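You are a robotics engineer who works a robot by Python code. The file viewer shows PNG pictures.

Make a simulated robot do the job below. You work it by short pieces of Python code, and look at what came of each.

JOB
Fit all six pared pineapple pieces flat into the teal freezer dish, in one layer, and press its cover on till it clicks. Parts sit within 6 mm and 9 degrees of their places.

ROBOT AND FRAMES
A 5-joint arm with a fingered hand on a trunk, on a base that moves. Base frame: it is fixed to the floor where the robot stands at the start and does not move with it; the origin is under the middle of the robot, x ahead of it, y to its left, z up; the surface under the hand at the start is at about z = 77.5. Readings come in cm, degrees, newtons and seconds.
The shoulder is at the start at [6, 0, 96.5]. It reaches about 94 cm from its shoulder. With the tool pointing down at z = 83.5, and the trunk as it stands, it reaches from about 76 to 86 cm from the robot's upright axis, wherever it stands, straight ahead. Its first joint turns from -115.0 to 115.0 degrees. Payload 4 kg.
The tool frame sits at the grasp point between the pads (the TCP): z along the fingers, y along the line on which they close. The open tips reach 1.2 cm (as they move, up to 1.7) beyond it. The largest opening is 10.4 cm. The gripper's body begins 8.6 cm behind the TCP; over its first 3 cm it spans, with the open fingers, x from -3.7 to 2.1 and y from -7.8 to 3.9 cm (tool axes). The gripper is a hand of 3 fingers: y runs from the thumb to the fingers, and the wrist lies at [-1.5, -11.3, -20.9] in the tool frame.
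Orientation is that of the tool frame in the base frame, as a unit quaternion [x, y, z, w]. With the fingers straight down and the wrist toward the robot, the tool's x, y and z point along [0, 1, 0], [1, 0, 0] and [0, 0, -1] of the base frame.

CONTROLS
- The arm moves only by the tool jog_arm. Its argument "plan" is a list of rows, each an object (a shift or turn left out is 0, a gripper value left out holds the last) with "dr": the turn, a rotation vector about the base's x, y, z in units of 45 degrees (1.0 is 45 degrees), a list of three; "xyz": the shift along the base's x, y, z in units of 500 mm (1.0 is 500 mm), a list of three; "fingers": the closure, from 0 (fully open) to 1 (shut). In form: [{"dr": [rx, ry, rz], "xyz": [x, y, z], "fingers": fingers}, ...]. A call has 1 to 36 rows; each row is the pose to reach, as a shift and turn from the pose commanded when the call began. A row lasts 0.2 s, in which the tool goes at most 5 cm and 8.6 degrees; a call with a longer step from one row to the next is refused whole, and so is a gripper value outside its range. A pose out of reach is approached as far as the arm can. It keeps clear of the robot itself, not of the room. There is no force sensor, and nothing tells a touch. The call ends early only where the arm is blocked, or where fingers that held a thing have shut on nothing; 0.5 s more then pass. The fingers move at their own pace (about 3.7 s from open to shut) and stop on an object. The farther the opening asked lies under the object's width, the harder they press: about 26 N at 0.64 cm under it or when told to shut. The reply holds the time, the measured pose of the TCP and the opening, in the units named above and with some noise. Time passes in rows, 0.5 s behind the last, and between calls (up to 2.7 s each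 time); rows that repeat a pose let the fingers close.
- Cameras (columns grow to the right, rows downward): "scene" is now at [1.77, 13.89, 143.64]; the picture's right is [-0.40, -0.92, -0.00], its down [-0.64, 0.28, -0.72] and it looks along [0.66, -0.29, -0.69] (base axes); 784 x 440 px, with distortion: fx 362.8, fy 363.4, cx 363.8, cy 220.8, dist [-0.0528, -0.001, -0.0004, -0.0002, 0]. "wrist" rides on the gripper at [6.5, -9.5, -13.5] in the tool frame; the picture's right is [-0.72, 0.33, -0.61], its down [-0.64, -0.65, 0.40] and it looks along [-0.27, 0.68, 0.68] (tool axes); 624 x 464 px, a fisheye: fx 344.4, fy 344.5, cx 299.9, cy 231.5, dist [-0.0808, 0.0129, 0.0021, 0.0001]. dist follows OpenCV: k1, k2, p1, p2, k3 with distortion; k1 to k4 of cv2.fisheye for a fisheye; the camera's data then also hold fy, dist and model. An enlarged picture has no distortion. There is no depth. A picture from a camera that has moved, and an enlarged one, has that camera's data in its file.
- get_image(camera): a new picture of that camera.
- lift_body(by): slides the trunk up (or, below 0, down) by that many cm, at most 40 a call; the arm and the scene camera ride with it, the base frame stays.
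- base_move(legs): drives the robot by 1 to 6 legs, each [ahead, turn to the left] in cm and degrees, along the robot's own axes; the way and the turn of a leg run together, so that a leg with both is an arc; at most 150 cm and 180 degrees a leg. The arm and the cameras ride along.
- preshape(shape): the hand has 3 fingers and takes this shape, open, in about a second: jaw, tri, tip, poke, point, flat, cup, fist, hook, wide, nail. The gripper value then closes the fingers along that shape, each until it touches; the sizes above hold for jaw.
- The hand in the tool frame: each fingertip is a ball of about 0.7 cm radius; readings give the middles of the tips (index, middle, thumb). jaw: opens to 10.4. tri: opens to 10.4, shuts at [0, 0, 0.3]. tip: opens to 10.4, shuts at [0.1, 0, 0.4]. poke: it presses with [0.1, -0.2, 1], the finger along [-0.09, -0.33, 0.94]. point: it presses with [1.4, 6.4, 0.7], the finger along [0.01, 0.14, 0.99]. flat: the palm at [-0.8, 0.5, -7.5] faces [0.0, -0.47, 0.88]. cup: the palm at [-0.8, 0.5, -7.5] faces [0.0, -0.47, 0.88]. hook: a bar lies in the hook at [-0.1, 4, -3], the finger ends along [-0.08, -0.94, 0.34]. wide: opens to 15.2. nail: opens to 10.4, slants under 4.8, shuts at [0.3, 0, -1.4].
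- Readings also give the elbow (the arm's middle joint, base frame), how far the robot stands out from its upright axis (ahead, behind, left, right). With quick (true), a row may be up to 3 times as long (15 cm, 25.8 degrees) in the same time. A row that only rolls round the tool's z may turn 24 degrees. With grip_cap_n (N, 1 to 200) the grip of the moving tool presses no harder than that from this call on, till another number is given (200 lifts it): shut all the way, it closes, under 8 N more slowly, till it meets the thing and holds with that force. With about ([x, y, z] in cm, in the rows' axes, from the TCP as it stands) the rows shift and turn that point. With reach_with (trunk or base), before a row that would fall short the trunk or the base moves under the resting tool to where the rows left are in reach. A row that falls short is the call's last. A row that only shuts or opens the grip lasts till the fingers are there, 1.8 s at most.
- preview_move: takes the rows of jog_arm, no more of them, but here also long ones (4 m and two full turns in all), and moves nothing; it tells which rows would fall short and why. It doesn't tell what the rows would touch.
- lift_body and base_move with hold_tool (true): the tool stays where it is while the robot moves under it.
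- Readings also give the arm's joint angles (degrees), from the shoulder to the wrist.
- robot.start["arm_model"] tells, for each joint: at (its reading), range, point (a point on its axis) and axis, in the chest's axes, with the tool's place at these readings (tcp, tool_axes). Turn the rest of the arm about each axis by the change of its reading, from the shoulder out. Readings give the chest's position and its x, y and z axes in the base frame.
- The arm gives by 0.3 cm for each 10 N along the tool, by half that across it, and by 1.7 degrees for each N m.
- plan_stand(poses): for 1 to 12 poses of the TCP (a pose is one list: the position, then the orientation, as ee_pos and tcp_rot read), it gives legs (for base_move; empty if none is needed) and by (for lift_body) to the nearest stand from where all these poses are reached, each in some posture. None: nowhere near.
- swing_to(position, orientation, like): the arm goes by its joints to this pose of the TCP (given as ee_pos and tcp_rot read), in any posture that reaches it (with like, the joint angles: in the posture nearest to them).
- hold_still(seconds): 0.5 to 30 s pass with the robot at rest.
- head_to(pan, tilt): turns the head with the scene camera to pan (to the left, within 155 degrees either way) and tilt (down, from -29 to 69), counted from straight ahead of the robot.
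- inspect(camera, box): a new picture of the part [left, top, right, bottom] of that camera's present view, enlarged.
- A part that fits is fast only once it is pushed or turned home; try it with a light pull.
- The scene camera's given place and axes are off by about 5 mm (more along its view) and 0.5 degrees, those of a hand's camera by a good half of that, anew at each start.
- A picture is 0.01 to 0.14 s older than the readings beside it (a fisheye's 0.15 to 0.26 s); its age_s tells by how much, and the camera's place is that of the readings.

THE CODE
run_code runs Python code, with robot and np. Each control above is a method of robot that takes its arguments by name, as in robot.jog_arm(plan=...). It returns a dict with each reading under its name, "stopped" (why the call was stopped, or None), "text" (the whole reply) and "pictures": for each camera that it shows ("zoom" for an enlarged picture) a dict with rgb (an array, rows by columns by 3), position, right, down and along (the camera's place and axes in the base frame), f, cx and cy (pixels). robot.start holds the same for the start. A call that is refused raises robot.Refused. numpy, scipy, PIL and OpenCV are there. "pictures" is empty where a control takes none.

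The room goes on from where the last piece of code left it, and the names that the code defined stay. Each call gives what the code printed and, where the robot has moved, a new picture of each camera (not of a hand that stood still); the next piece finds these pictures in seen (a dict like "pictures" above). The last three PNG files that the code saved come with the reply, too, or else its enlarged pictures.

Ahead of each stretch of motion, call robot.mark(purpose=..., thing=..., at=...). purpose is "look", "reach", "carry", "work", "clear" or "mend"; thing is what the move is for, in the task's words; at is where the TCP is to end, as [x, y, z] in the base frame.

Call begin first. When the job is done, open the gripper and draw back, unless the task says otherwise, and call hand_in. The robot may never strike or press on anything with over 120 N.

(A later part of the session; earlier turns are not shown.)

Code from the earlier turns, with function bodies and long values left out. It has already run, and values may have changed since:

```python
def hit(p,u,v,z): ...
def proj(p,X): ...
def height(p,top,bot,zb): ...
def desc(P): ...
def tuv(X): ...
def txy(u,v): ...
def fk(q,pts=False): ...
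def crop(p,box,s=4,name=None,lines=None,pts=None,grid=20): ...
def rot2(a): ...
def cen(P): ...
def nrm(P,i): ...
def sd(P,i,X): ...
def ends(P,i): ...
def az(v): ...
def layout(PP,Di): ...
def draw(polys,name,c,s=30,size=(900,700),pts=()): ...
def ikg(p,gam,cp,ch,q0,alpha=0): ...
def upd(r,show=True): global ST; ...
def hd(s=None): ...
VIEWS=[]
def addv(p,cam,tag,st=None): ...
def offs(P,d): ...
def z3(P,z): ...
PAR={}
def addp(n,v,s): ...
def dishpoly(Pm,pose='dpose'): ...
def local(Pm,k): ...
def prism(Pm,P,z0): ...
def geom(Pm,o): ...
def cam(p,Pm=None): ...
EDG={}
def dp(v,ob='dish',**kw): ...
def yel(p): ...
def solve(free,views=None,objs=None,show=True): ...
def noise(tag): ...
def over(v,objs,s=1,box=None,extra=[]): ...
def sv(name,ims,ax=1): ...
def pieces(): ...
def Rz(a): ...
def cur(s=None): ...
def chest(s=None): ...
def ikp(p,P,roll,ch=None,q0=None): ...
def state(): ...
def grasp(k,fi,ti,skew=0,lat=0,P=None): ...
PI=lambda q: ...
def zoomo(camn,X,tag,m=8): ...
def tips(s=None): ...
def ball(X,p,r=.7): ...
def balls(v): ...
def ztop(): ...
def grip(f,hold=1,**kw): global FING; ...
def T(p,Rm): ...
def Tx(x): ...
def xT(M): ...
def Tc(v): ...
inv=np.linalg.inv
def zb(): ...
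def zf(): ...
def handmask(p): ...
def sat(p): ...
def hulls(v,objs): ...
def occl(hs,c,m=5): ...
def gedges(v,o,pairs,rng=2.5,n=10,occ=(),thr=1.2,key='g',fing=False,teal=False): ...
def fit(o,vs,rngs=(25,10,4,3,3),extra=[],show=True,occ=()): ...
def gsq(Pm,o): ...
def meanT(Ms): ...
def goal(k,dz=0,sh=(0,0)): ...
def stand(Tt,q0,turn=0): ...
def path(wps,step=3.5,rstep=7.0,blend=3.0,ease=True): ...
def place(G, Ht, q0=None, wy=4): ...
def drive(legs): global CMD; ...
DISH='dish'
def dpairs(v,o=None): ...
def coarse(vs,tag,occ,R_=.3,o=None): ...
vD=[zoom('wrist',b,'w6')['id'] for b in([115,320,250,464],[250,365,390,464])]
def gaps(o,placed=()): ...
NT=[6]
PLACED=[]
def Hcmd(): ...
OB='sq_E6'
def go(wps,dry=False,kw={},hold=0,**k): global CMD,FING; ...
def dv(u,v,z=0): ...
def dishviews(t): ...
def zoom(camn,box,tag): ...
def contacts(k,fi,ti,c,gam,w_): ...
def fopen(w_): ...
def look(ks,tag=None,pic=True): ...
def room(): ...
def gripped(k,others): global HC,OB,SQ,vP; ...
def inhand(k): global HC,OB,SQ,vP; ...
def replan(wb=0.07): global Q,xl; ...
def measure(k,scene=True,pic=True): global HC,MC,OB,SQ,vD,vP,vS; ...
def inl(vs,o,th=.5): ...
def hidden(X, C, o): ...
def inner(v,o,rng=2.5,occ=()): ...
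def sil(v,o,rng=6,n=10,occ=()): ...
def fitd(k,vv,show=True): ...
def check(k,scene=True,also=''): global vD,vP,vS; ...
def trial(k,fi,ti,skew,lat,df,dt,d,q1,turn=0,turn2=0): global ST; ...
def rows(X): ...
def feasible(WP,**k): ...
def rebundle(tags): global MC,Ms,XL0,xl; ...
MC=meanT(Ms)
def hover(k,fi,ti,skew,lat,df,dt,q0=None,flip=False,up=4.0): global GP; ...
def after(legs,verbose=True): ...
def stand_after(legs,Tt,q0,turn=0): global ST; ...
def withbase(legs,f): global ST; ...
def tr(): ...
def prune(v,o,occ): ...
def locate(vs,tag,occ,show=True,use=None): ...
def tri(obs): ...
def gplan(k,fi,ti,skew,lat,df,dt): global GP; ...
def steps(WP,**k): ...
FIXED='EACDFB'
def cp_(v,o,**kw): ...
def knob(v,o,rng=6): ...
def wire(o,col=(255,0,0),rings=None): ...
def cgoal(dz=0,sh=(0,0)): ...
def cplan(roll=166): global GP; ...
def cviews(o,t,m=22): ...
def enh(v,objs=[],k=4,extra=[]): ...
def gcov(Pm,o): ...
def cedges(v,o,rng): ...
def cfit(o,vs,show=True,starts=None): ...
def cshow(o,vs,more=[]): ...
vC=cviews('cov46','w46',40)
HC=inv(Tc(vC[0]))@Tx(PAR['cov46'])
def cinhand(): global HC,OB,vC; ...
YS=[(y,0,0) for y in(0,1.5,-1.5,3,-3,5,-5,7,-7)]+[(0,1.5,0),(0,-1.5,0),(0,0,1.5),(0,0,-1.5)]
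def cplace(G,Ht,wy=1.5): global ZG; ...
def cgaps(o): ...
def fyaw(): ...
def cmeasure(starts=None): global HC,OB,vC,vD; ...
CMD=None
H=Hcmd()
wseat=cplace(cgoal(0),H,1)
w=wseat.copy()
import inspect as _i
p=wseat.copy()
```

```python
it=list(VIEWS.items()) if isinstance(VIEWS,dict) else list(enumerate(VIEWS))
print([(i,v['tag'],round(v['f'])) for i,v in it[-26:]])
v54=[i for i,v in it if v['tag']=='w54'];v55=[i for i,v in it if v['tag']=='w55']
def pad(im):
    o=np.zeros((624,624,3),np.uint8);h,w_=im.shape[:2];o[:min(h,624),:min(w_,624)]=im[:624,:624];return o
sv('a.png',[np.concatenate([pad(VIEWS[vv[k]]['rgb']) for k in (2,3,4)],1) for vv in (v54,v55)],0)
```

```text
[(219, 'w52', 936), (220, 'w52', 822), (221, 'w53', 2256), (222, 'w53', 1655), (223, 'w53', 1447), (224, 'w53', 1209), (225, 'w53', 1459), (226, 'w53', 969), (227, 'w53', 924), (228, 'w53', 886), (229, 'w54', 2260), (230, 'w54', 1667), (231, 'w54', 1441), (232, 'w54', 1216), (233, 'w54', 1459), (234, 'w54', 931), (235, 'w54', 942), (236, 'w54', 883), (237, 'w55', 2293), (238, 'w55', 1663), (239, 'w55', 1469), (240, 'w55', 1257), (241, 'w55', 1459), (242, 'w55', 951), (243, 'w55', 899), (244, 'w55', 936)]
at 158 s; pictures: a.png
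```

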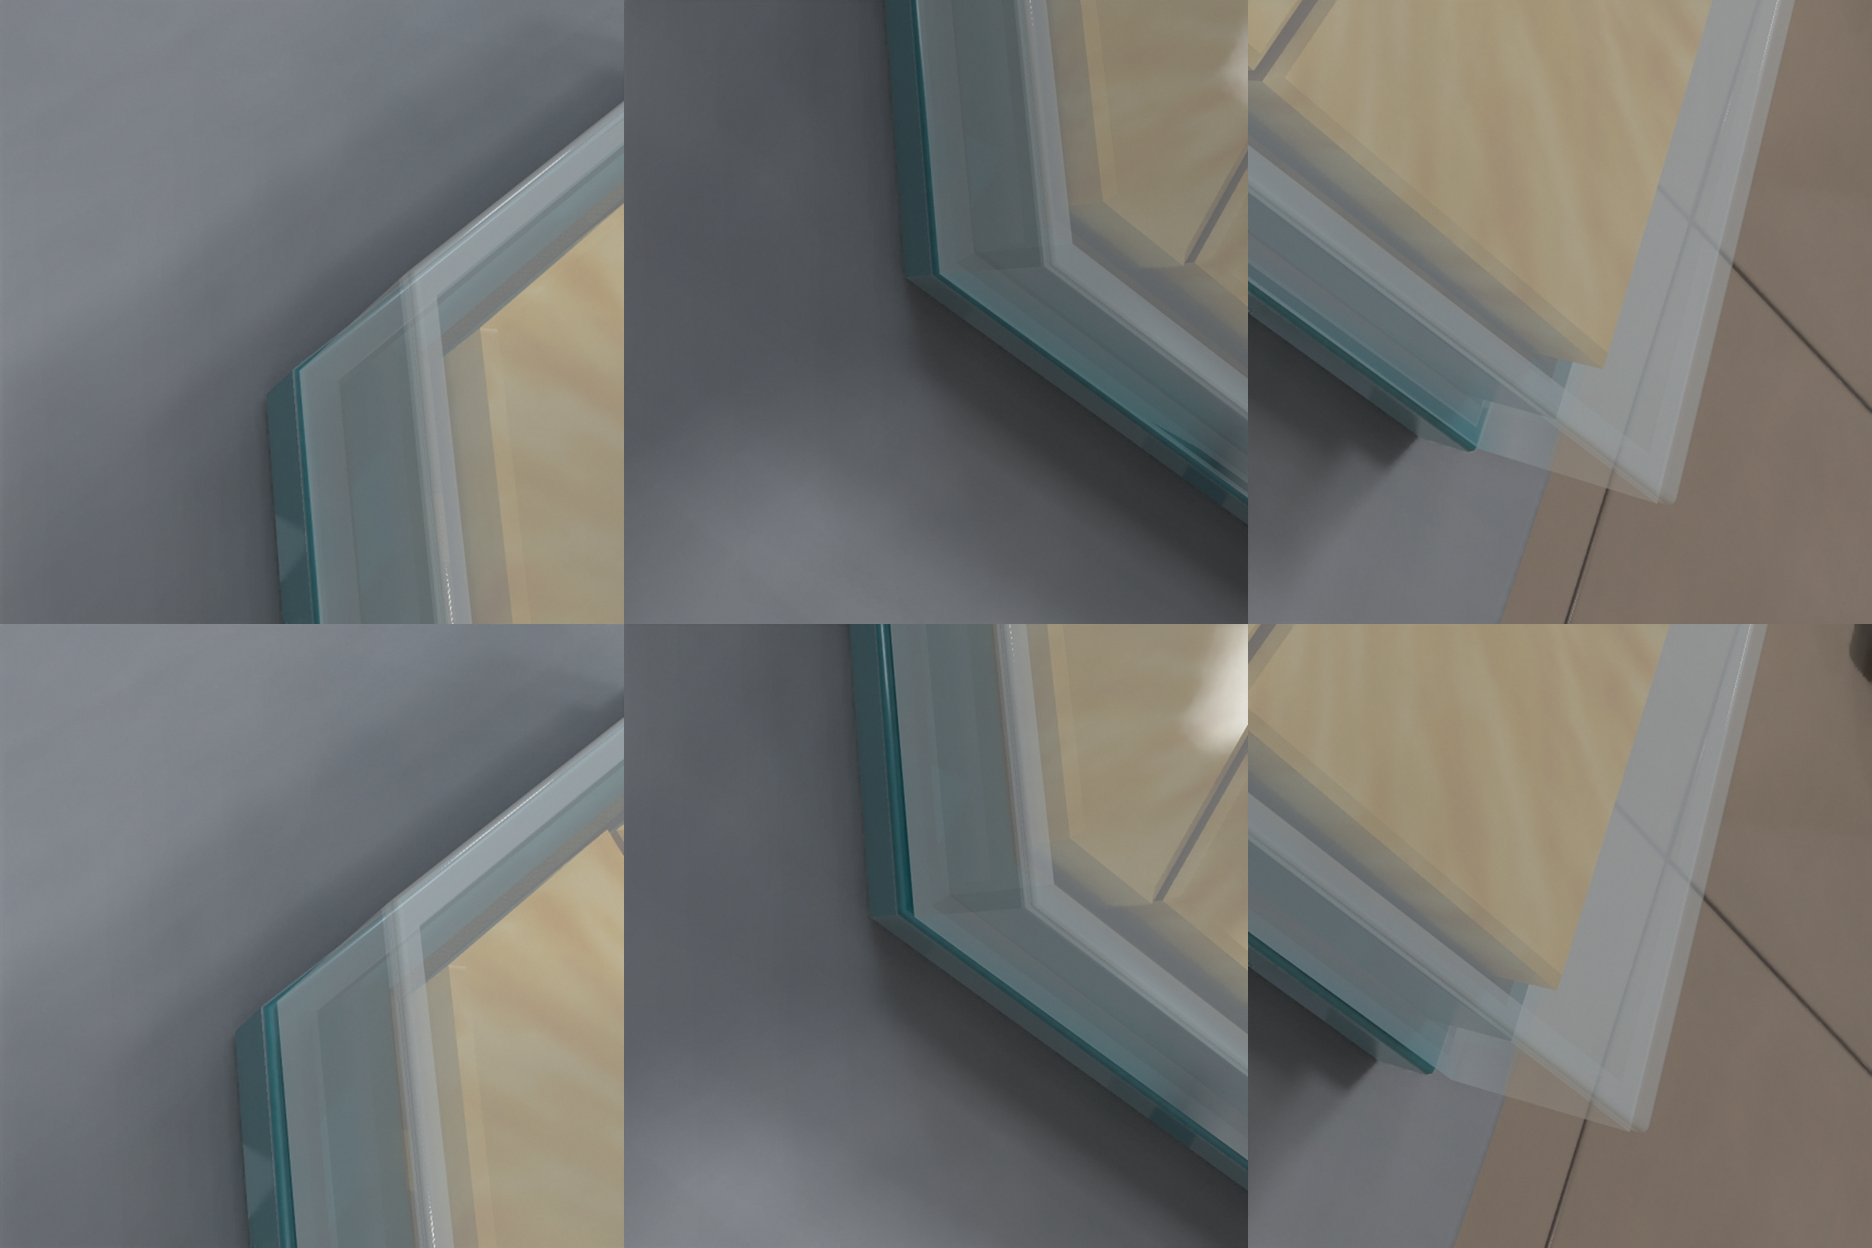

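```python
for t in ('w52','w53','w54','w55'):
    vv=[i for i,v in it if v['tag']==t]
    print(t,PAR['n'+t],PAR['cov'+t[1:]],'in tool',xT(MC@inv(Tc(vv[0]))@Tx(PAR['cov'+t[1:]])),'tool',(Tc(vv[0])@inv(MC))[:3,3],cur(VIEWS[vv[0]]['st'])[0])
def locate2(vs,tag,occ,starts):
    n='n'+tag;R_=[];ps=[m+'d' for m in FIXED]
    def run(rngs):
        for rng in rngs:
            for v in vs:
                gedges(v,DISH,dpairs(v),rng,n=14,occ=occ,thr=1.0,fing=True)
                for o in ps:
                    if ((geom(PAR,o)-VIEWS[v]['position'])@VIEWS[v]['along']).min()<2: continue
                    sil(v,o,rng+1);EDG.pop((v,o,'g'),None)
                    if rng<3: inner(v,o,2.5)
                    prune(v,o,[])
            solve([n],views=vs,objs=[DISH]+ps,show=False)
    for s in starts:
        PAR[n][:]=np.r_[s,0,0,0];run((4,3,2));R_.append((sum(inl(vs,o,.7) for o in[DISH]+ps),PAR[n].copy()));print(s,R_[-1])
    PAR[n][:]=max(R_,key=lambda a:a[0])[1];run((2,2));print(PAR[n])
import time;t0=time.time()
locate2(vD,'w55',[m+'d' for m in PLACED],[np.array([x,y,z]) for x in(-.1,.1) for y in(-.1,.1) for z in (-.1,.1)]);print(time.time()-t0)
sv('b.png',[over(v,[DISH]+[m+'d' for m in PLACED]) for v in vD])
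```

```text
w52 [-0.13  0.06  0.03  0.   -0.05  0.01] [  69.98   -0.56   84.76 -114.16   -0.56    0.24] in tool [  21.7   -26.11    0.28    5.81   -2.15 -178.69] tool [ 81.73 -32.35  86.78] [ 81.78 -32.24  86.71]
w53 [ 0.05  0.06 -0.03  0.08  0.11  0.02] [  70.06   -0.47   82.71 -114.28   -0.67    0.55] in tool [  21.81  -26.27    2.32    5.69   -2.18 -178.93] tool [ 81.87 -32.34  86.69] [ 81.78 -32.24  86.71]
w54 [ 0.11 -0.03 -0.06  0.15  0.12  0.01] [  70.05   -0.5    81.77 -114.22    0.05    0.07] in tool [  -0.01   -0.2     1.38  176.9    -0.86 -172.33] tool [69.81 -0.61 83.14] [69.78 -0.61 83.25]
w55 [-0.11 -0.03 -0.24 -0.02  0.14 -0.07] [  70.12   -0.5    81.95 -114.46   -0.64    0.03] in tool [   0.02   -0.19    1.52  176.87   -1.37 -171.87] tool [69.9  -0.61 83.46] [69.86 -0.52 83.63]
[-0.1 -0.1 -0.1] (101, array([-0.12, -0.02, -0.25, -0.04,  0.1 , -0.05]))
[-0.1 -0.1  0.1] (182, array([-0.26,  0.05, -0.45, -0.08, -0.11,  0.05]))
[-0.1  0.1 -0.1] (313, array([-0.1 , -0.01, -0.15,  0.15,  0.07,  0.18]))
[-0.1  0.1  0.1] (277, array([-0.11, -0.  , -0.15,  0.12,  0.06,  0.17]))
[ 0.1 -0.1 -0.1] (82, array([-0.08, -0.03, -0.12, -0.02,  0.03,  0.01]))
[ 0.1 -0.1  0.1] (120, array([ 0.03, -0.08, -0.01, -0.01,  0.12,  0.02]))
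[ 0.1  0.1 -0.1] (116, array([ 0.15,  0.2 , -0.03,  0.02,  0.1 , -0.02]))
[0.1 0.1 0.1] (144, array([ 0.06,  0.23, -0.05,  0.07, -0.03,  0.09]))
[-0.1  -0.02 -0.13  0.14  0.06  0.19]
11.741584062576294
at 158 s; pictures: b.png
```

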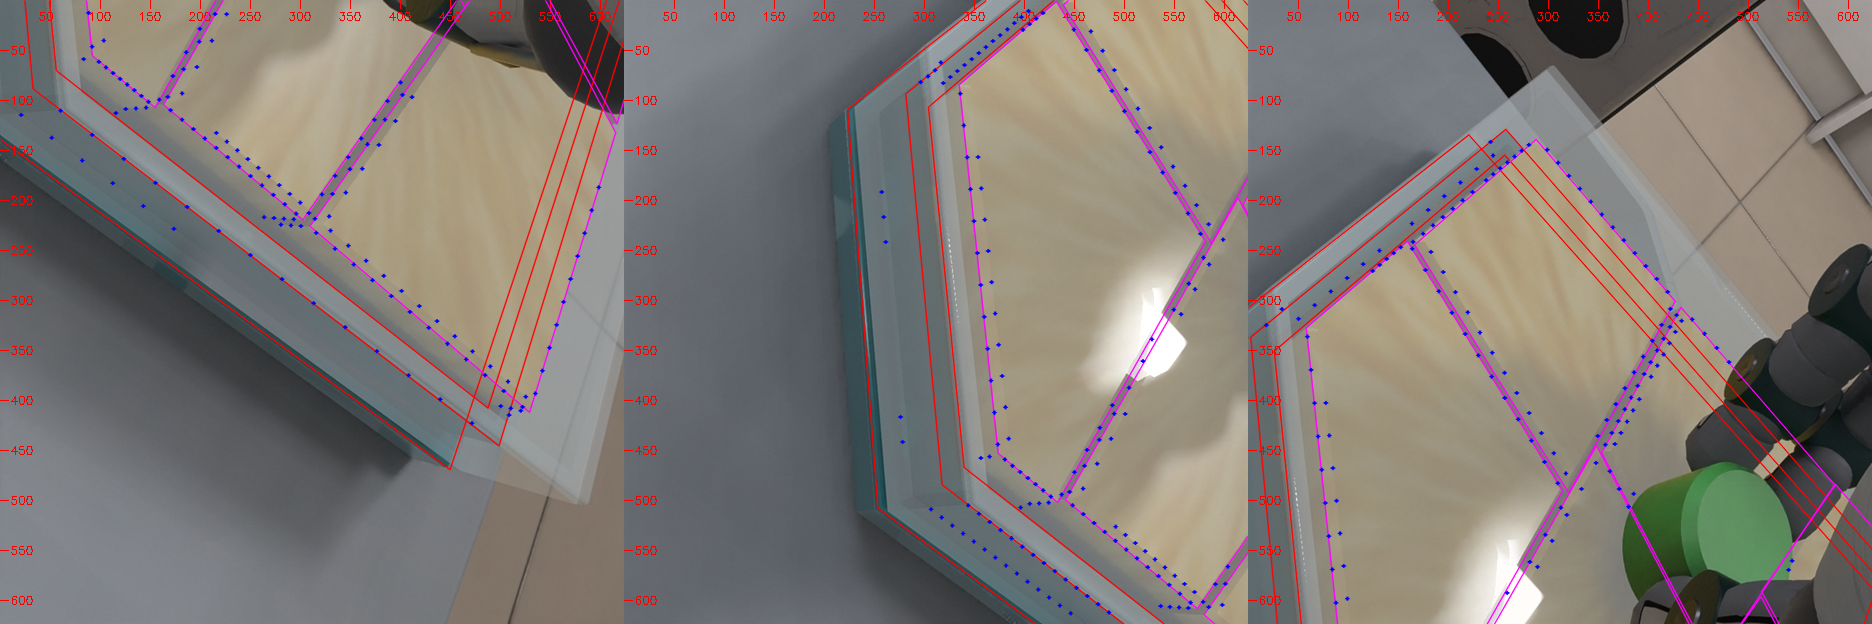

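```python
PAR[OB][:]=xT(Tc(vC[0])@HC)
print(PAR[OB],'tool by camera',(Tc(vC[0])@inv(MC))[:3,3],cur()[0]);cgaps(OB)
print(robot.start['text'][:3000])
```

```text
[  70.09   -0.48   82.09 -114.2    -0.48   -0.05] tool by camera [69.87 -0.59 83.6 ] [69.86 -0.52 83.63]
skirt gaps [[0.09, 0.01], [0.08, 0.04], [0.11, 0.08], [0.13, 0.07], [0.13, 0.08]] 
skirt over flange [0.25 0.36 0.4  0.38 0.3 ] (rim 1.48)  off goal [ 0.04  0.04  0.33  0.27 -0.48 -0.05] uv [-0.05  0.02]
clock: 0.0
ee_pos: [30.08, -57.46, 101.96]
tcp_rot: [0.983, 0.185, 0.001, 0.0]
width: 10.39
shape: jaw
fingertips: [[0.65, 5.79, 0.39], [-1.09, 5.84, 0.46], [-0.05, -5.89, 0.13]]
joint angles: [68.6, 20.8, 0.0, 81.6, 0.0, 40.5, 0.1]
elbow: [11.73, -14.56, 127.03]
trunk travel left (down, up): [-47.8, 51.2]
robot x, y, heading: [0.21, 0.23, 0.1]
stands out: [33.9, 28.6, 32.6, 65.3]
chest position: [0.05, 0.06, 96.45]
chest axes: [[1.0, 0.0, 0.0], [0.0, 1.0, 0.0001], [0.0, -0.0001, 1.0]]
head pan, tilt: [-23.6, 43.9]
at 158 s; pictures: none, as the robot has not moved
```

```python
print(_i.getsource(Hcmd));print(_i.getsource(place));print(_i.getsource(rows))
print(PAR['cgeo'],PAR['dpr'],PAR['dsz'],PAR['zt'])
for m in PLACED: print(m,PAR[m+'d'],geom(PAR,m+'d')[:,2].max())
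print(geom(PAR,DISH)[:,2])
for wy in(1.5,4): print(cplace(cgoal(3.5),Hcmd(),wy),cplace(cgoal(0),Hcmd(),wy))
for v in (213,221,229,237): print(v,VIEWS[v]['tag'],(Tc(v)@inv(MC))[:3,3],cur(VIEWS[v]['st'])[0],VIEWS[v]['st']['fingertips'])
```

```text
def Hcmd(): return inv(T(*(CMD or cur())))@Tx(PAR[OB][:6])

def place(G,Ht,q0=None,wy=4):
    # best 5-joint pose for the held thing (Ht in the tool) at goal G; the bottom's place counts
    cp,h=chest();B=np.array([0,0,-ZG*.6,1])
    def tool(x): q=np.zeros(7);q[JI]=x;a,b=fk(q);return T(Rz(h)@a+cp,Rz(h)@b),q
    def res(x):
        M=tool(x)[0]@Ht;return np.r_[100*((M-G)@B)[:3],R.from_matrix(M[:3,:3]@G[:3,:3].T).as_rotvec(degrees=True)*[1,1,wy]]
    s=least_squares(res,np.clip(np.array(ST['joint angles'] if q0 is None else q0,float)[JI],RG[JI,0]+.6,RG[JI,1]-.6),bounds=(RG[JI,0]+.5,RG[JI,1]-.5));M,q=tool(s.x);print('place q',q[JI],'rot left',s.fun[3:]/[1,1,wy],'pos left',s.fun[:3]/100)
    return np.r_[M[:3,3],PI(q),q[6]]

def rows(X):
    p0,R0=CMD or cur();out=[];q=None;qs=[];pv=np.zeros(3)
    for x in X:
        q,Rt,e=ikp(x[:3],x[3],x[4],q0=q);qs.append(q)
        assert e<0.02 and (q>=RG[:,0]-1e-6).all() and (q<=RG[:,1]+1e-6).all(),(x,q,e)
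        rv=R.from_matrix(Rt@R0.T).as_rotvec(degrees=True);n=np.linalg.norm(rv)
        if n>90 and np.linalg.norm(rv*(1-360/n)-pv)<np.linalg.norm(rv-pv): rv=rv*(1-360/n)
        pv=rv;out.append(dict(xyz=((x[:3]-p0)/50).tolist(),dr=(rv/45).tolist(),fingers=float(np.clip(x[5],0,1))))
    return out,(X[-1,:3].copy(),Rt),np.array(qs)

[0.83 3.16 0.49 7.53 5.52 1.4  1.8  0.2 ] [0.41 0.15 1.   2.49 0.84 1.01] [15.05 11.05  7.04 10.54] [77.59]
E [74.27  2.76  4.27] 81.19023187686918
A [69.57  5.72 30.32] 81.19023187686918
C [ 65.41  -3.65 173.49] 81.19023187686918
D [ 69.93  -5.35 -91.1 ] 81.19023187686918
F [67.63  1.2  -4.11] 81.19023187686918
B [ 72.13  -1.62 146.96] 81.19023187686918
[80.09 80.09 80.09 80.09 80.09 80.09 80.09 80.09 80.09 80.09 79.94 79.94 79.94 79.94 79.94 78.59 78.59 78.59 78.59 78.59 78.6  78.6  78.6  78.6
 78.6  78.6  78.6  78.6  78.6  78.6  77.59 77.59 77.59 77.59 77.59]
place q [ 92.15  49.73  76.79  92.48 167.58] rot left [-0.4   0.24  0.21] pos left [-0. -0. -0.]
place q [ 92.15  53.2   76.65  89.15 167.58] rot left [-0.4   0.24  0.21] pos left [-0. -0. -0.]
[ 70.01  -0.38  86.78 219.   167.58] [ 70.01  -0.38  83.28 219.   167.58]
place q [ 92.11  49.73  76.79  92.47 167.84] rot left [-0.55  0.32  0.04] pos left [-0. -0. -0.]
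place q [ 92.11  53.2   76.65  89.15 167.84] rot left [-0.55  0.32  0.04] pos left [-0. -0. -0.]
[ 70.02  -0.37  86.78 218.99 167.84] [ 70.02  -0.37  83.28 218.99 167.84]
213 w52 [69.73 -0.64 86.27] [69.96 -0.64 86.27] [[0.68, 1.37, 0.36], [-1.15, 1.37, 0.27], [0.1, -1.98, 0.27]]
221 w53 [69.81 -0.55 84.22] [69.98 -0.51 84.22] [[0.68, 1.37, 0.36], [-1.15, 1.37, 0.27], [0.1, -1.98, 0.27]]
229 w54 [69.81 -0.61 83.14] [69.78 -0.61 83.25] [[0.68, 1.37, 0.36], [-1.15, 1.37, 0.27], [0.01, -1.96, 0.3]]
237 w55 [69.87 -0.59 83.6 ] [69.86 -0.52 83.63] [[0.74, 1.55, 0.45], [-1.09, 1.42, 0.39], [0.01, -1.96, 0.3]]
at 158 s; pictures: none, as the robot has not moved
```

```python
wseat=cplace(cgoal(0),Hcmd(),2.0)
p=wseat.copy();p[2]+=3.5
robot.mark(purpose="work",thing="cover",at=[float(x) for x in p[:3]])
go([[*p,1]],step=1.2,hold=1)
print(state())
cmeasure(YS)
```

```text
place q [ 92.13  53.2   76.65  89.15 167.69] rot left [-0.47  0.28  0.13] pos left [-0. -0. -0.]
{'stopped': None, 'clock': 159.6, 'ee_pos': [70.02, -0.5, 86.95], 'tcp_rot': [-0.563, 0.824, 0.046, 0.051], 'width': 1.74, 'fingertips': [[0.74, 1.55, 0.45], [-1.09, 1.42, 0.39], [0.01, -1.96, 0.3]], 'joint angles': [92.4, 49.4, 0.0, 77.0, 0.0, 92.4, 167.5], 'robot x, y, heading': [26.8, 19.12, 61.3], 'chest position': [27.01, 19.12, 106.43]} hd 61.32 uv [ 15.76 -39.63]
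7 rows; err [ 0.01 -0.13  0.17] [-0.01 -0.29 -0.26]
[ 70.02  -0.5   86.95 218.8  167.5 ]
inliers [175, 483, 131, 483] nw56 [-0.02 -0.12  0.06  0.07 -0.05  0.12]
[126, 126, 126, 54, 67, 62, 61, 65, 68, 126, 128, 128, 126]
{(245, 'cov56', 'k'): (61, 0.75), (247, 'cov56', 'g'): (42, 0.31), (248, 'cov56', 'g'): (36, 0.59), (249, 'cov56', 'g'): (40, 0.15), (246, 'cov56', 'g'): (28, 0.91)}
cov56 [  70.07   -0.56   85.36 -114.16   -0.19   -0.45] +- [0.   0.   0.   0.02 0.03 0.03]
in tool [   0.01   -0.2     1.53  176.94   -1.57 -172.22] by fingers 177.0 tool by camera - reading [-0.18 -0.19 -0.06]
skirt gaps [[0.06, -0.03], [0.14, 0.1], [0.17, 0.14], [0.16, 0.1], [0.08, 0.01]] 
skirt over flange [3.56 3.55 3.62 3.66 3.66] (rim 1.48)  off goal [ 0.02 -0.04  3.61  0.31 -0.19 -0.45] uv [0.03 0.04]
at 160 s; pictures: scene, wrist, a.png, b.png
```

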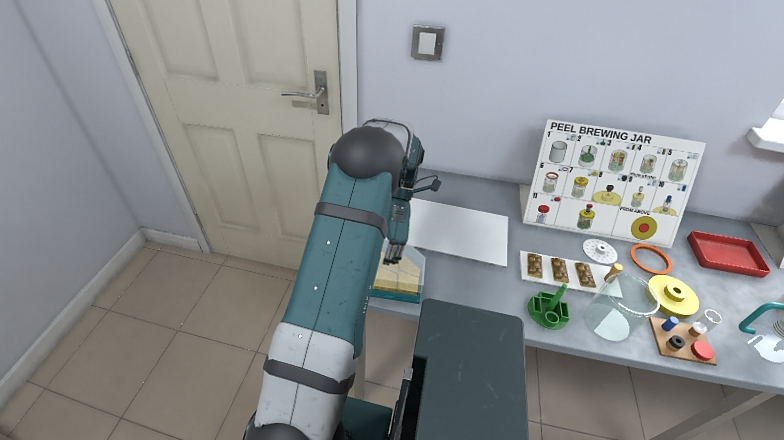

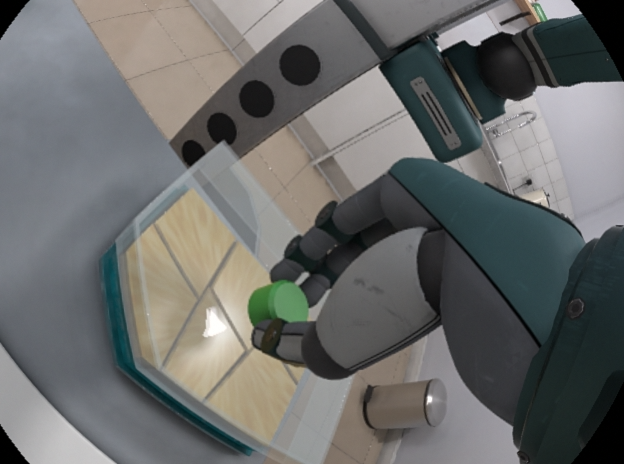

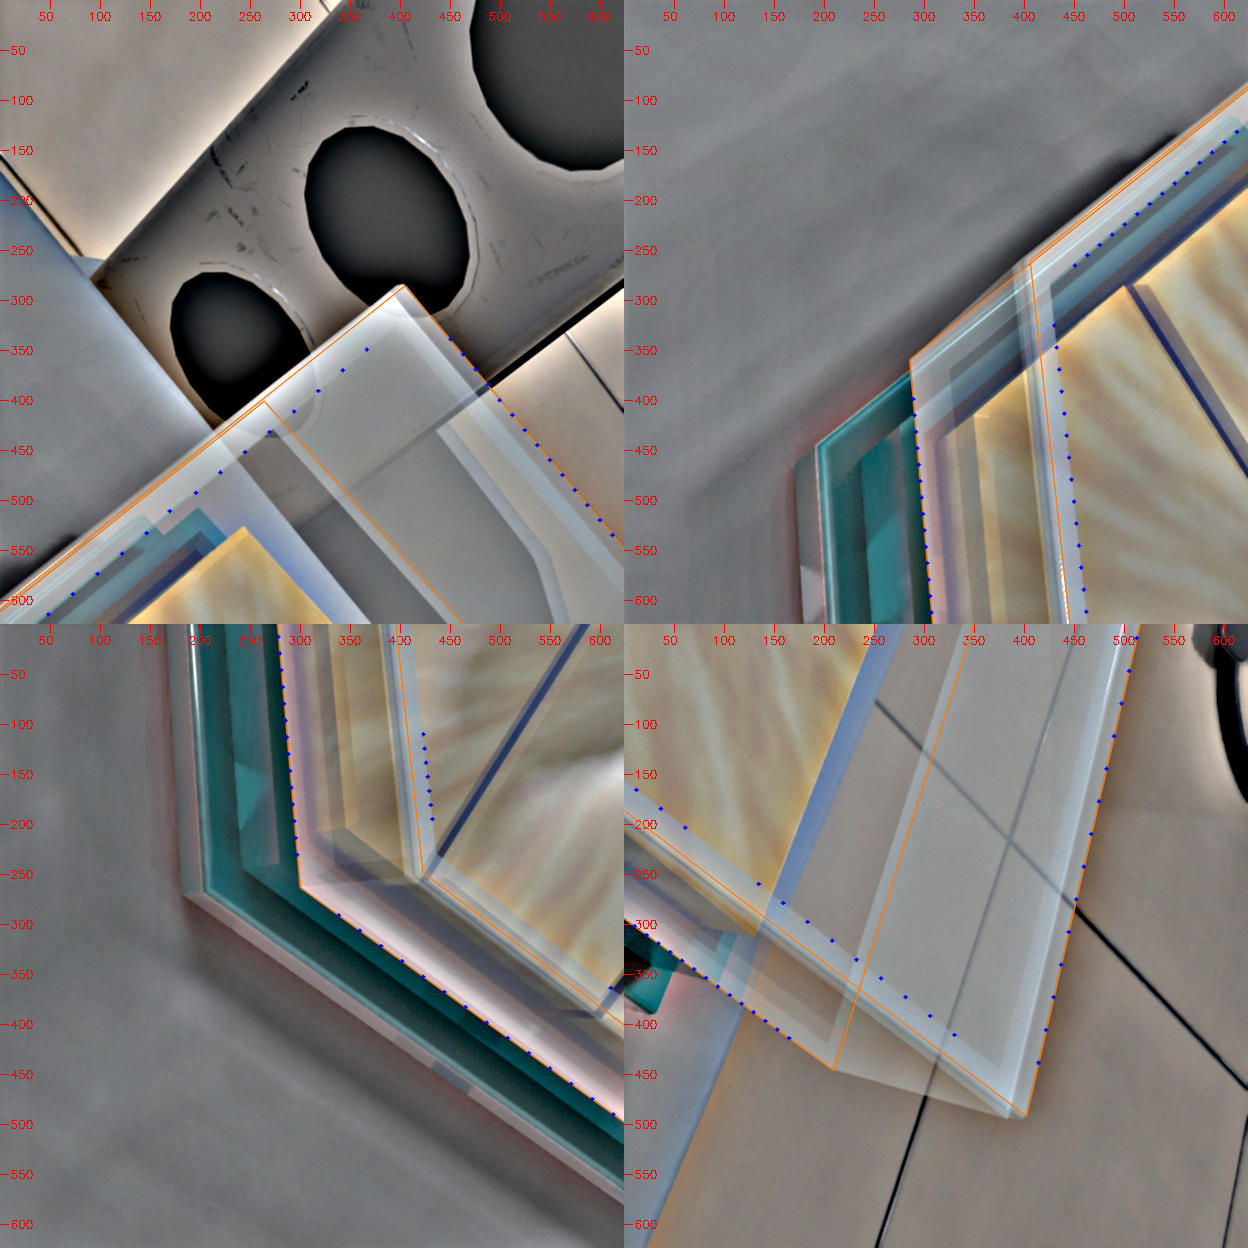

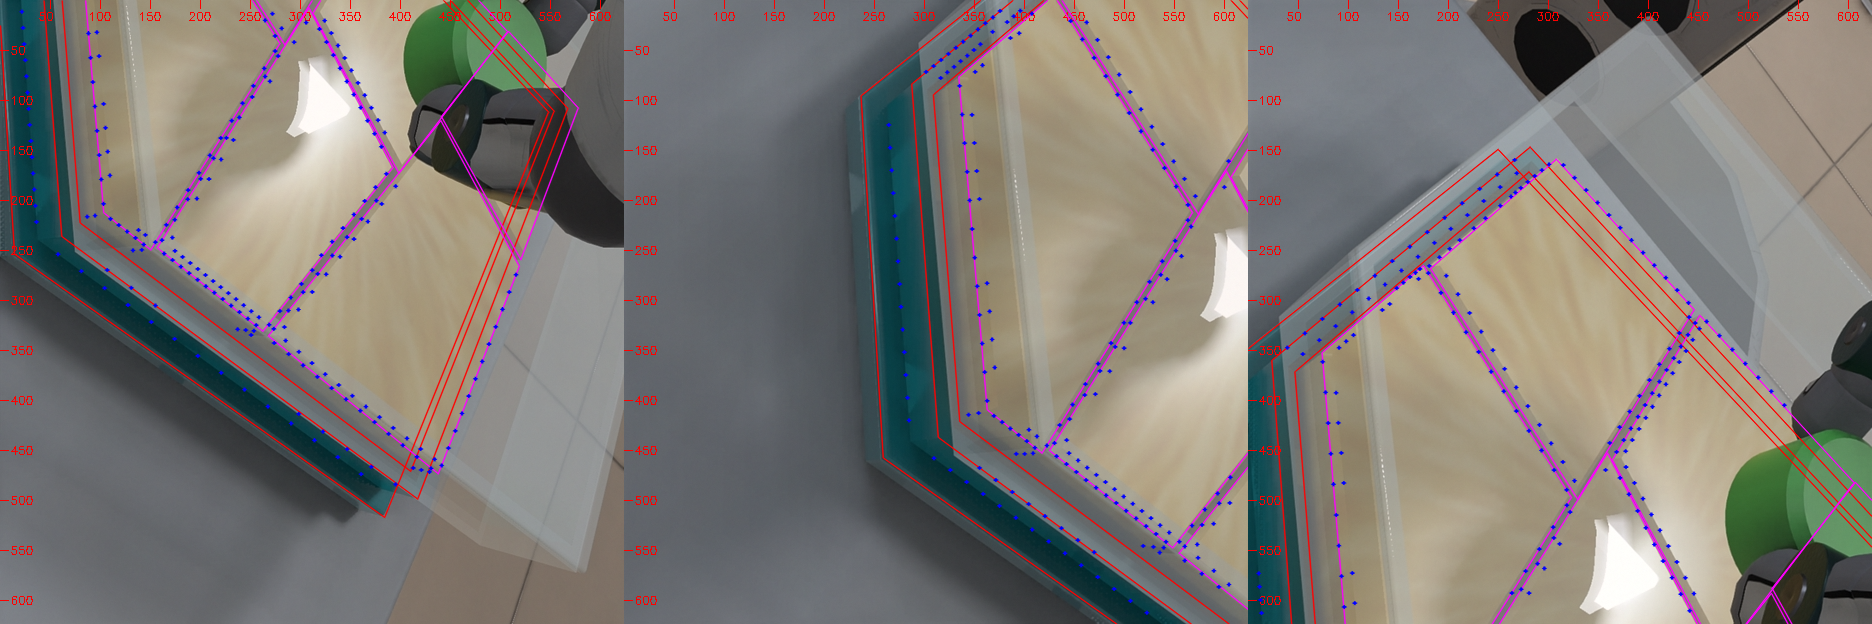

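```python
wseat=cplace(cgoal(0),Hcmd(),3.0);print(wseat)
p=wseat.copy();p[2]+=0.25
robot.mark(purpose="carry",thing="cover",at=[float(x) for x in wseat[:3]])
go([[*p,1]],step=1.0,hold=1)
print(state())
cmeasure(YS)
```

```text
place q [ 92.02  53.64  76.16  89.68 168.19] rot left [-0.22  0.13  0.03] pos left [-0. -0. -0.]
[ 70.02  -0.32  83.17 219.48 168.19]
{'stopped': None, 'clock': 161.4, 'ee_pos': [70.03, -0.49, 83.55], 'tcp_rot': [-0.563, 0.823, 0.049, 0.047], 'width': 1.74, 'fingertips': [[0.55, 1.5, 0.33], [-1.09, 1.42, 0.39], [0.01, -1.96, 0.3]], 'joint angles': [92.3, 53.2, 0.0, 76.3, 0.0, 89.9, 167.8], 'robot x, y, heading': [26.8, 19.12, 61.3], 'chest position': [27.0, 19.11, 106.43]} hd 61.32 uv [ 15.77 -39.64]
8 rows; err [ 0.01 -0.17  0.13] [ 0.05 -0.3   0.13]
[ 70.03  -0.49  83.55 219.4  167.8 ]
inliers [102, 174, 104, 78] nw57 [-0.24  0.06 -0.28 -0.03 -0.14  0.08]
[202, 201, 202, 73, 72, 60, 57, 56, 64, 201, 201, 201, 202]
{(253, 'cov57', 'k'): (61, 0.25), (255, 'cov57', 'g'): (42, 0.1), (256, 'cov57', 'g'): (56, 0.1), (257, 'cov57', 'g'): (42, 0.2), (254, 'cov57', 'g'): (28, 0.4)}
cov57 [  70.     -0.4    81.65 -113.84   -0.68    0.  ] +- [0.   0.   0.   0.02 0.03 0.03]
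in tool [  -0.02   -0.2     1.51  177.26   -1.7  -171.68] by fingers 175.10000000000002 tool by camera - reading [-0.26 -0.06 -0.4 ]
skirt gaps [[0.25, 0.07], [0.1, 0.01], [0.04, -0.03], [0.03, -0.09], [0.19, 0.06]] 
skirt over flange [-0.23 -0.05 -0.02 -0.05 -0.17] (rim 1.48)  off goal [-0.06  0.12 -0.11  0.63 -0.68  0.  ] uv [-0.08 -0.1 ]
at 161 s; pictures: scene, wrist, a.png, b.png
```

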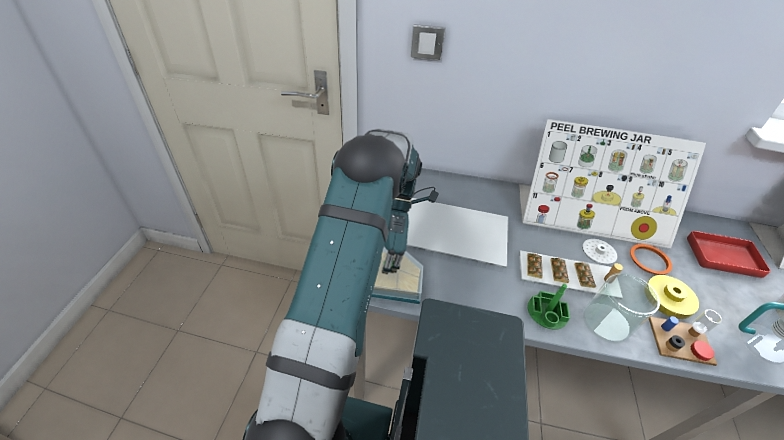

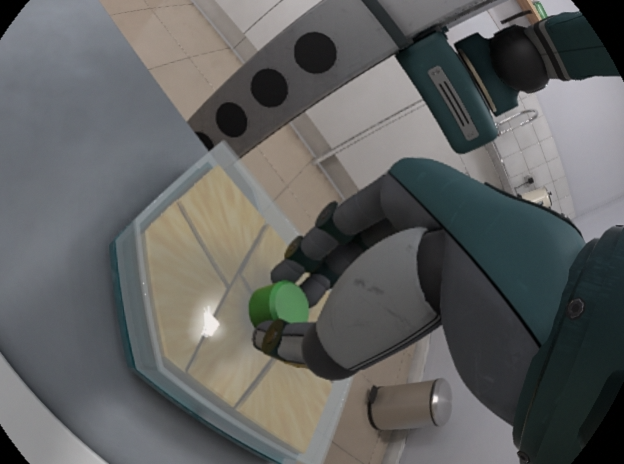

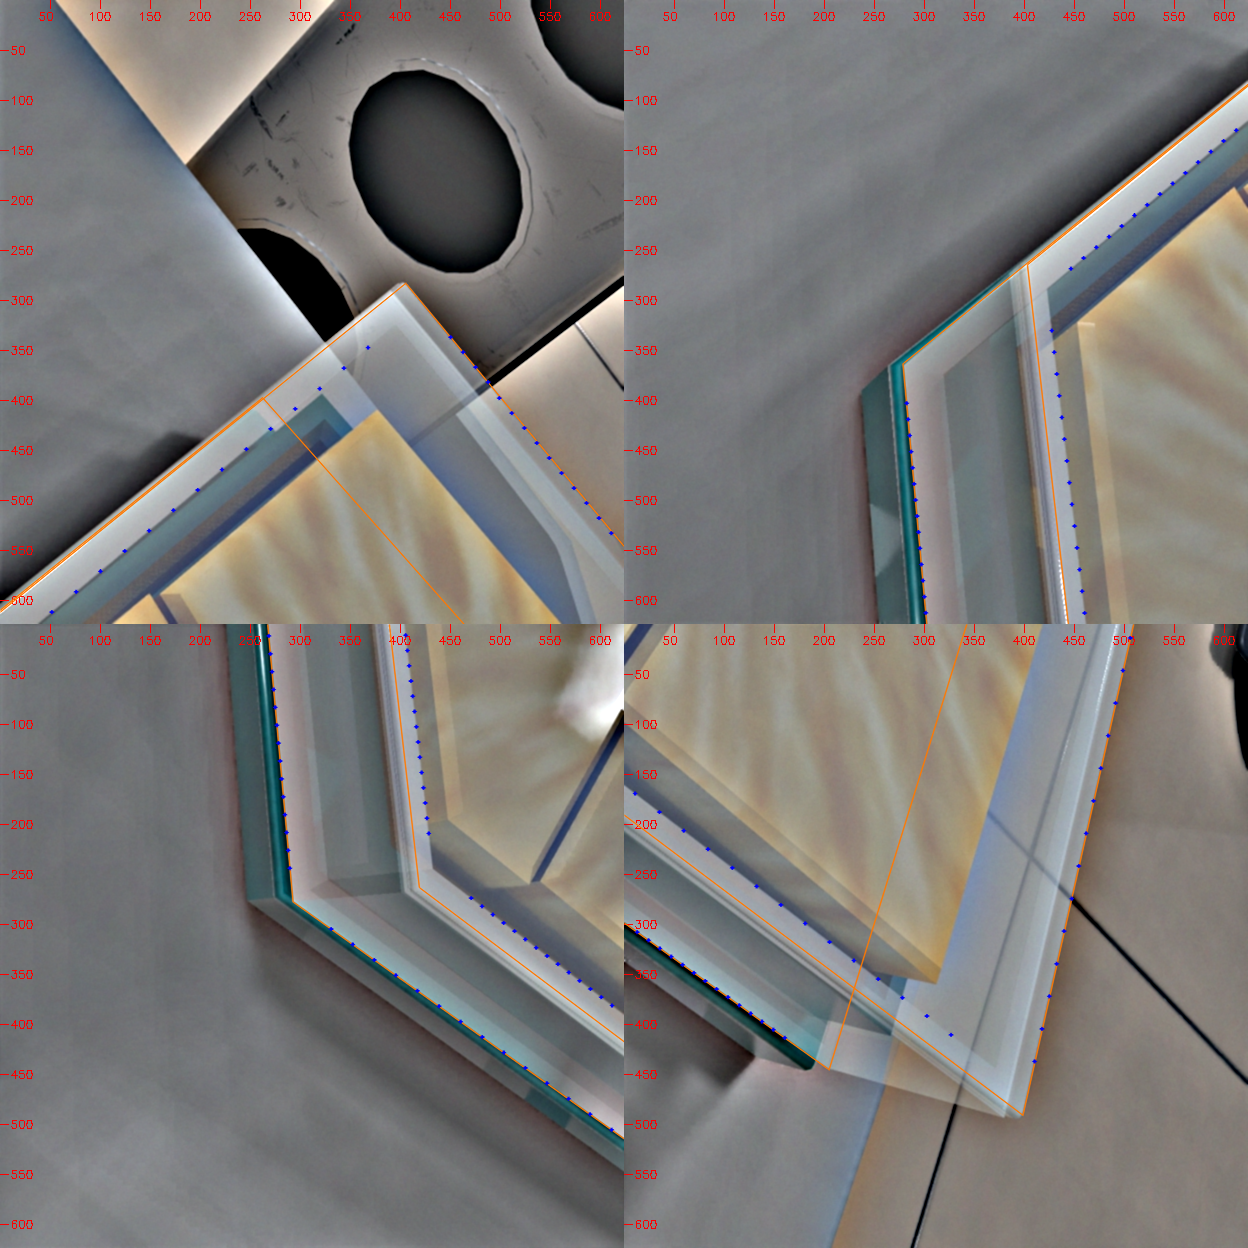

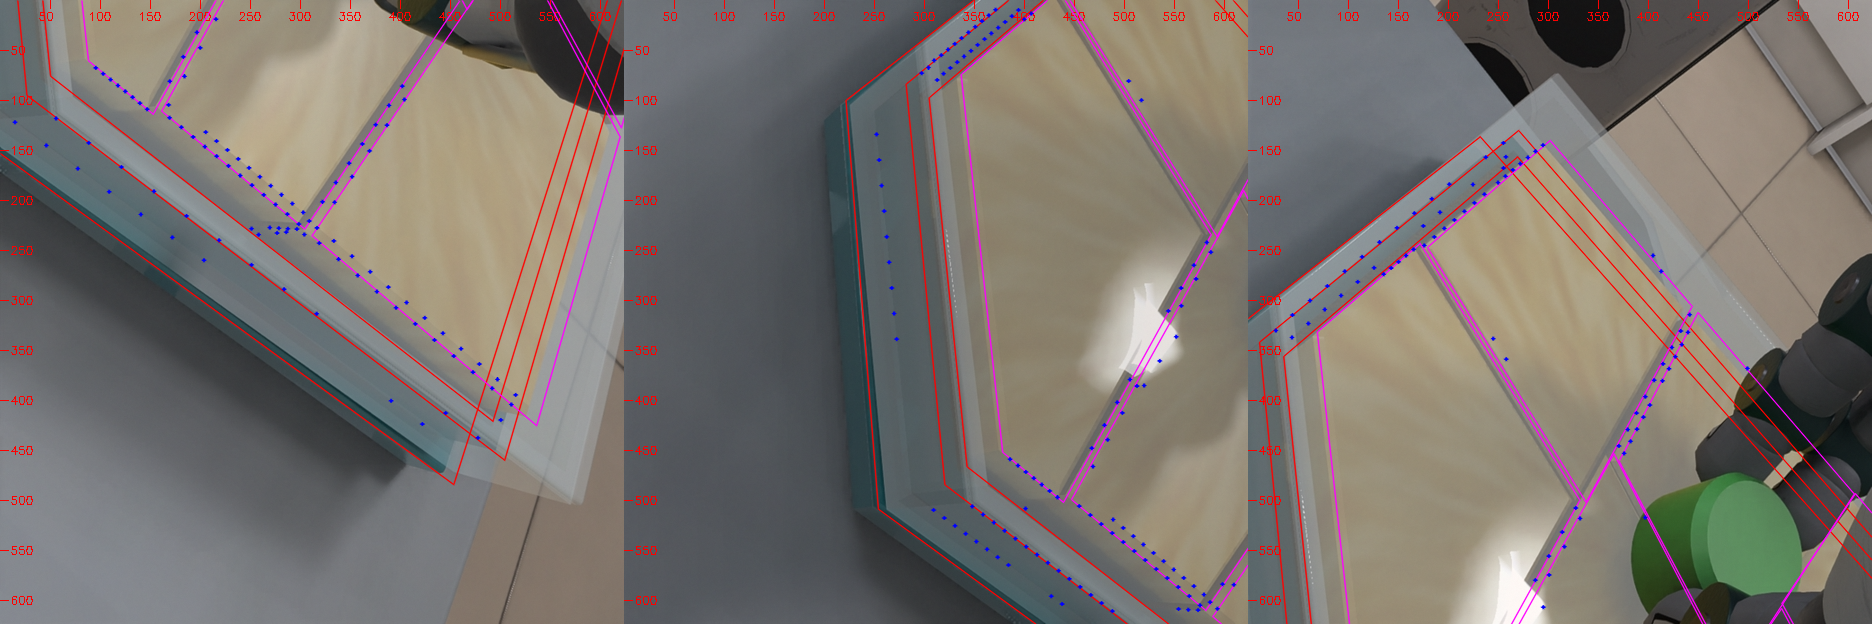

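```python
def refit(g=(-.15,0,.15),zs=(-.1,.05)):
    t='w%d'%NT[0]
    import io,contextlib
    with contextlib.redirect_stdout(io.StringIO()) as f:
        locate2(vD,t,[m+'d' for m in PLACED],[np.array([x,y,z]) for x in g for y in g for z in zs])
    print('inl',sum(inl(vD,o,.7) for o in[DISH]+[m+'d' for m in FIXED]),PAR['n'+t])
    PAR[OB][:]=xT(Tc(vC[0])@HC)
    print(PAR[OB],'tool by camera',(Tc(vC[0])@inv(MC))[:3,3],cur()[0],CMD[0] if CMD else None);cgaps(OB)
    sv('b.png',[over(v,[DISH]+[m+'d' for m in PLACED]) for v in vD])
refit()
```

```text
inl 340 [-0.11 -0.01  0.    0.09  0.09  0.02]
[  70.09   -0.44   81.97 -113.9    -0.56    0.23] tool by camera [69.86 -0.59 83.47] [70.03 -0.49 83.55] [70.02 -0.32 83.42]
skirt gaps [[0.16, 0.0], [0.09, 0.01], [0.09, 0.03], [0.11, -0.0], [0.19, 0.07]] 
skirt over flange [0.13 0.3  0.3  0.25 0.13] (rim 1.48)  off goal [ 0.03  0.08  0.21  0.57 -0.56  0.23] uv [-0.09 -0.  ]
at 161 s; pictures: b.png
```

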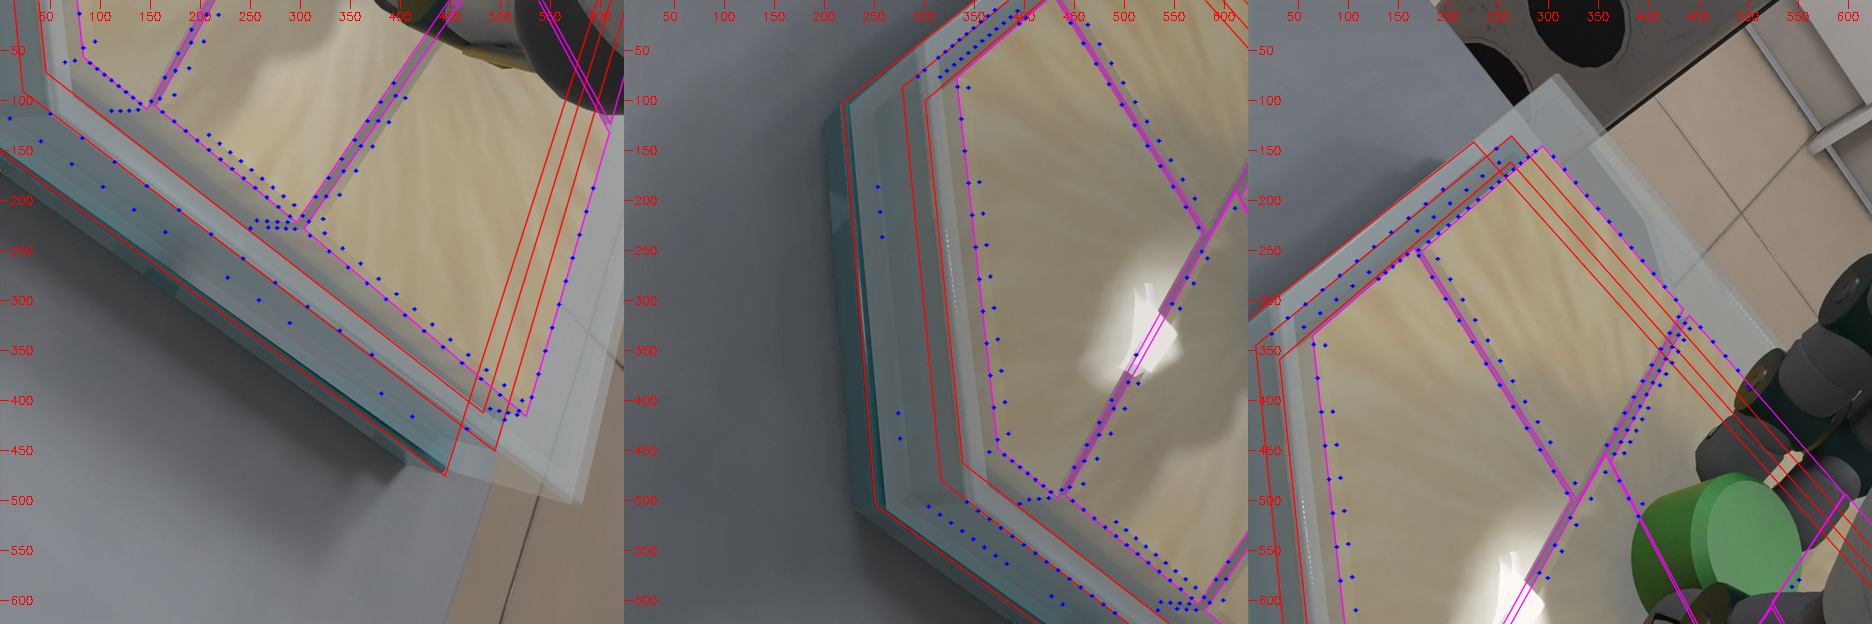

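```python
wseat=np.array([70.0,-0.38,83.21,219.48,168.4])
robot.mark(purpose="work",thing="cover",at=[float(x) for x in wseat[:3]])
p=wseat.copy();p[2]-=0.9
r=go([[*p,1]],step=.4,ease=False)
if r['stopped'] is None:
    p=wseat.copy();p[2]-=1.9
    r=go([[*p,1]],step=.35,hold=0)
print(state())
import io,contextlib
with contextlib.redirect_stdout(io.StringIO()) as f: cmeasure(YS)
print('in tool',xT(MC@HC));refit()
```

```text
{'stopped': None, 'clock': 162.3, 'ee_pos': [69.81, -0.61, 83.16], 'tcp_rot': [-0.562, 0.824, 0.048, 0.05], 'width': 1.79, 'fingertips': [[0.61, 1.42, 0.36], [-1.19, 1.39, 0.3], [-0.12, -2.0, 0.3]], 'joint angles': [92.5, 53.5, 0.0, 76.4, 0.0, 89.3, 167.6], 'robot x, y, heading': [26.81, 19.12, 61.3], 'chest position': [26.96, 19.2, 106.45]} hd 61.33 uv [ 15.71 -39.72]
4 rows; err [-0.19 -0.23  0.85] [ 0.26 -0.71  0.16]
{'stopped': None, 'clock': 164.1, 'ee_pos': [69.8, -0.53, 83.04], 'tcp_rot': [-0.56, 0.826, 0.049, 0.047], 'width': 1.93, 'fingertips': [[0.65, 1.46, 0.31], [-1.19, 1.39, 0.3], [-0.14, -2.11, 0.22]], 'joint angles': [92.5, 54.0, 0.0, 75.7, 0.0, 89.6, 167.9], 'robot x, y, heading': [26.81, 19.12, 61.3], 'chest position': [26.82, 19.33, 106.45]} hd 61.33 uv [ 15.66 -39.9 ]
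6 rows; err [-0.2  -0.15  1.73] [ 0.16 -0.34 -0.07]
[ 69.8   -0.53  83.04 219.3  167.9 ]
in tool [  -0.14   -0.28    1.23  177.33   -1.45 -172.35]
inl 347 [ 0.01 -0.13 -0.04  0.19 -0.07  0.22]
[  70.05   -0.51   81.78 -114.06    0.05    0.11] tool by camera [69.71 -0.7  82.99] [69.8  -0.53 83.04] [70.   -0.38 81.31]
skirt gaps [[0.15, 0.04], [0.11, 0.06], [0.1, 0.05], [0.09, 0.01], [0.13, 0.05]] 
skirt over flange [0.04 0.04 0.02 0.01 0.01] (rim 1.48)  off goal [-0.    0.01  0.03  0.41  0.05  0.11] uv [-0.01 -0.01]
at 164 s; pictures: scene, wrist, a.png, b.png
```

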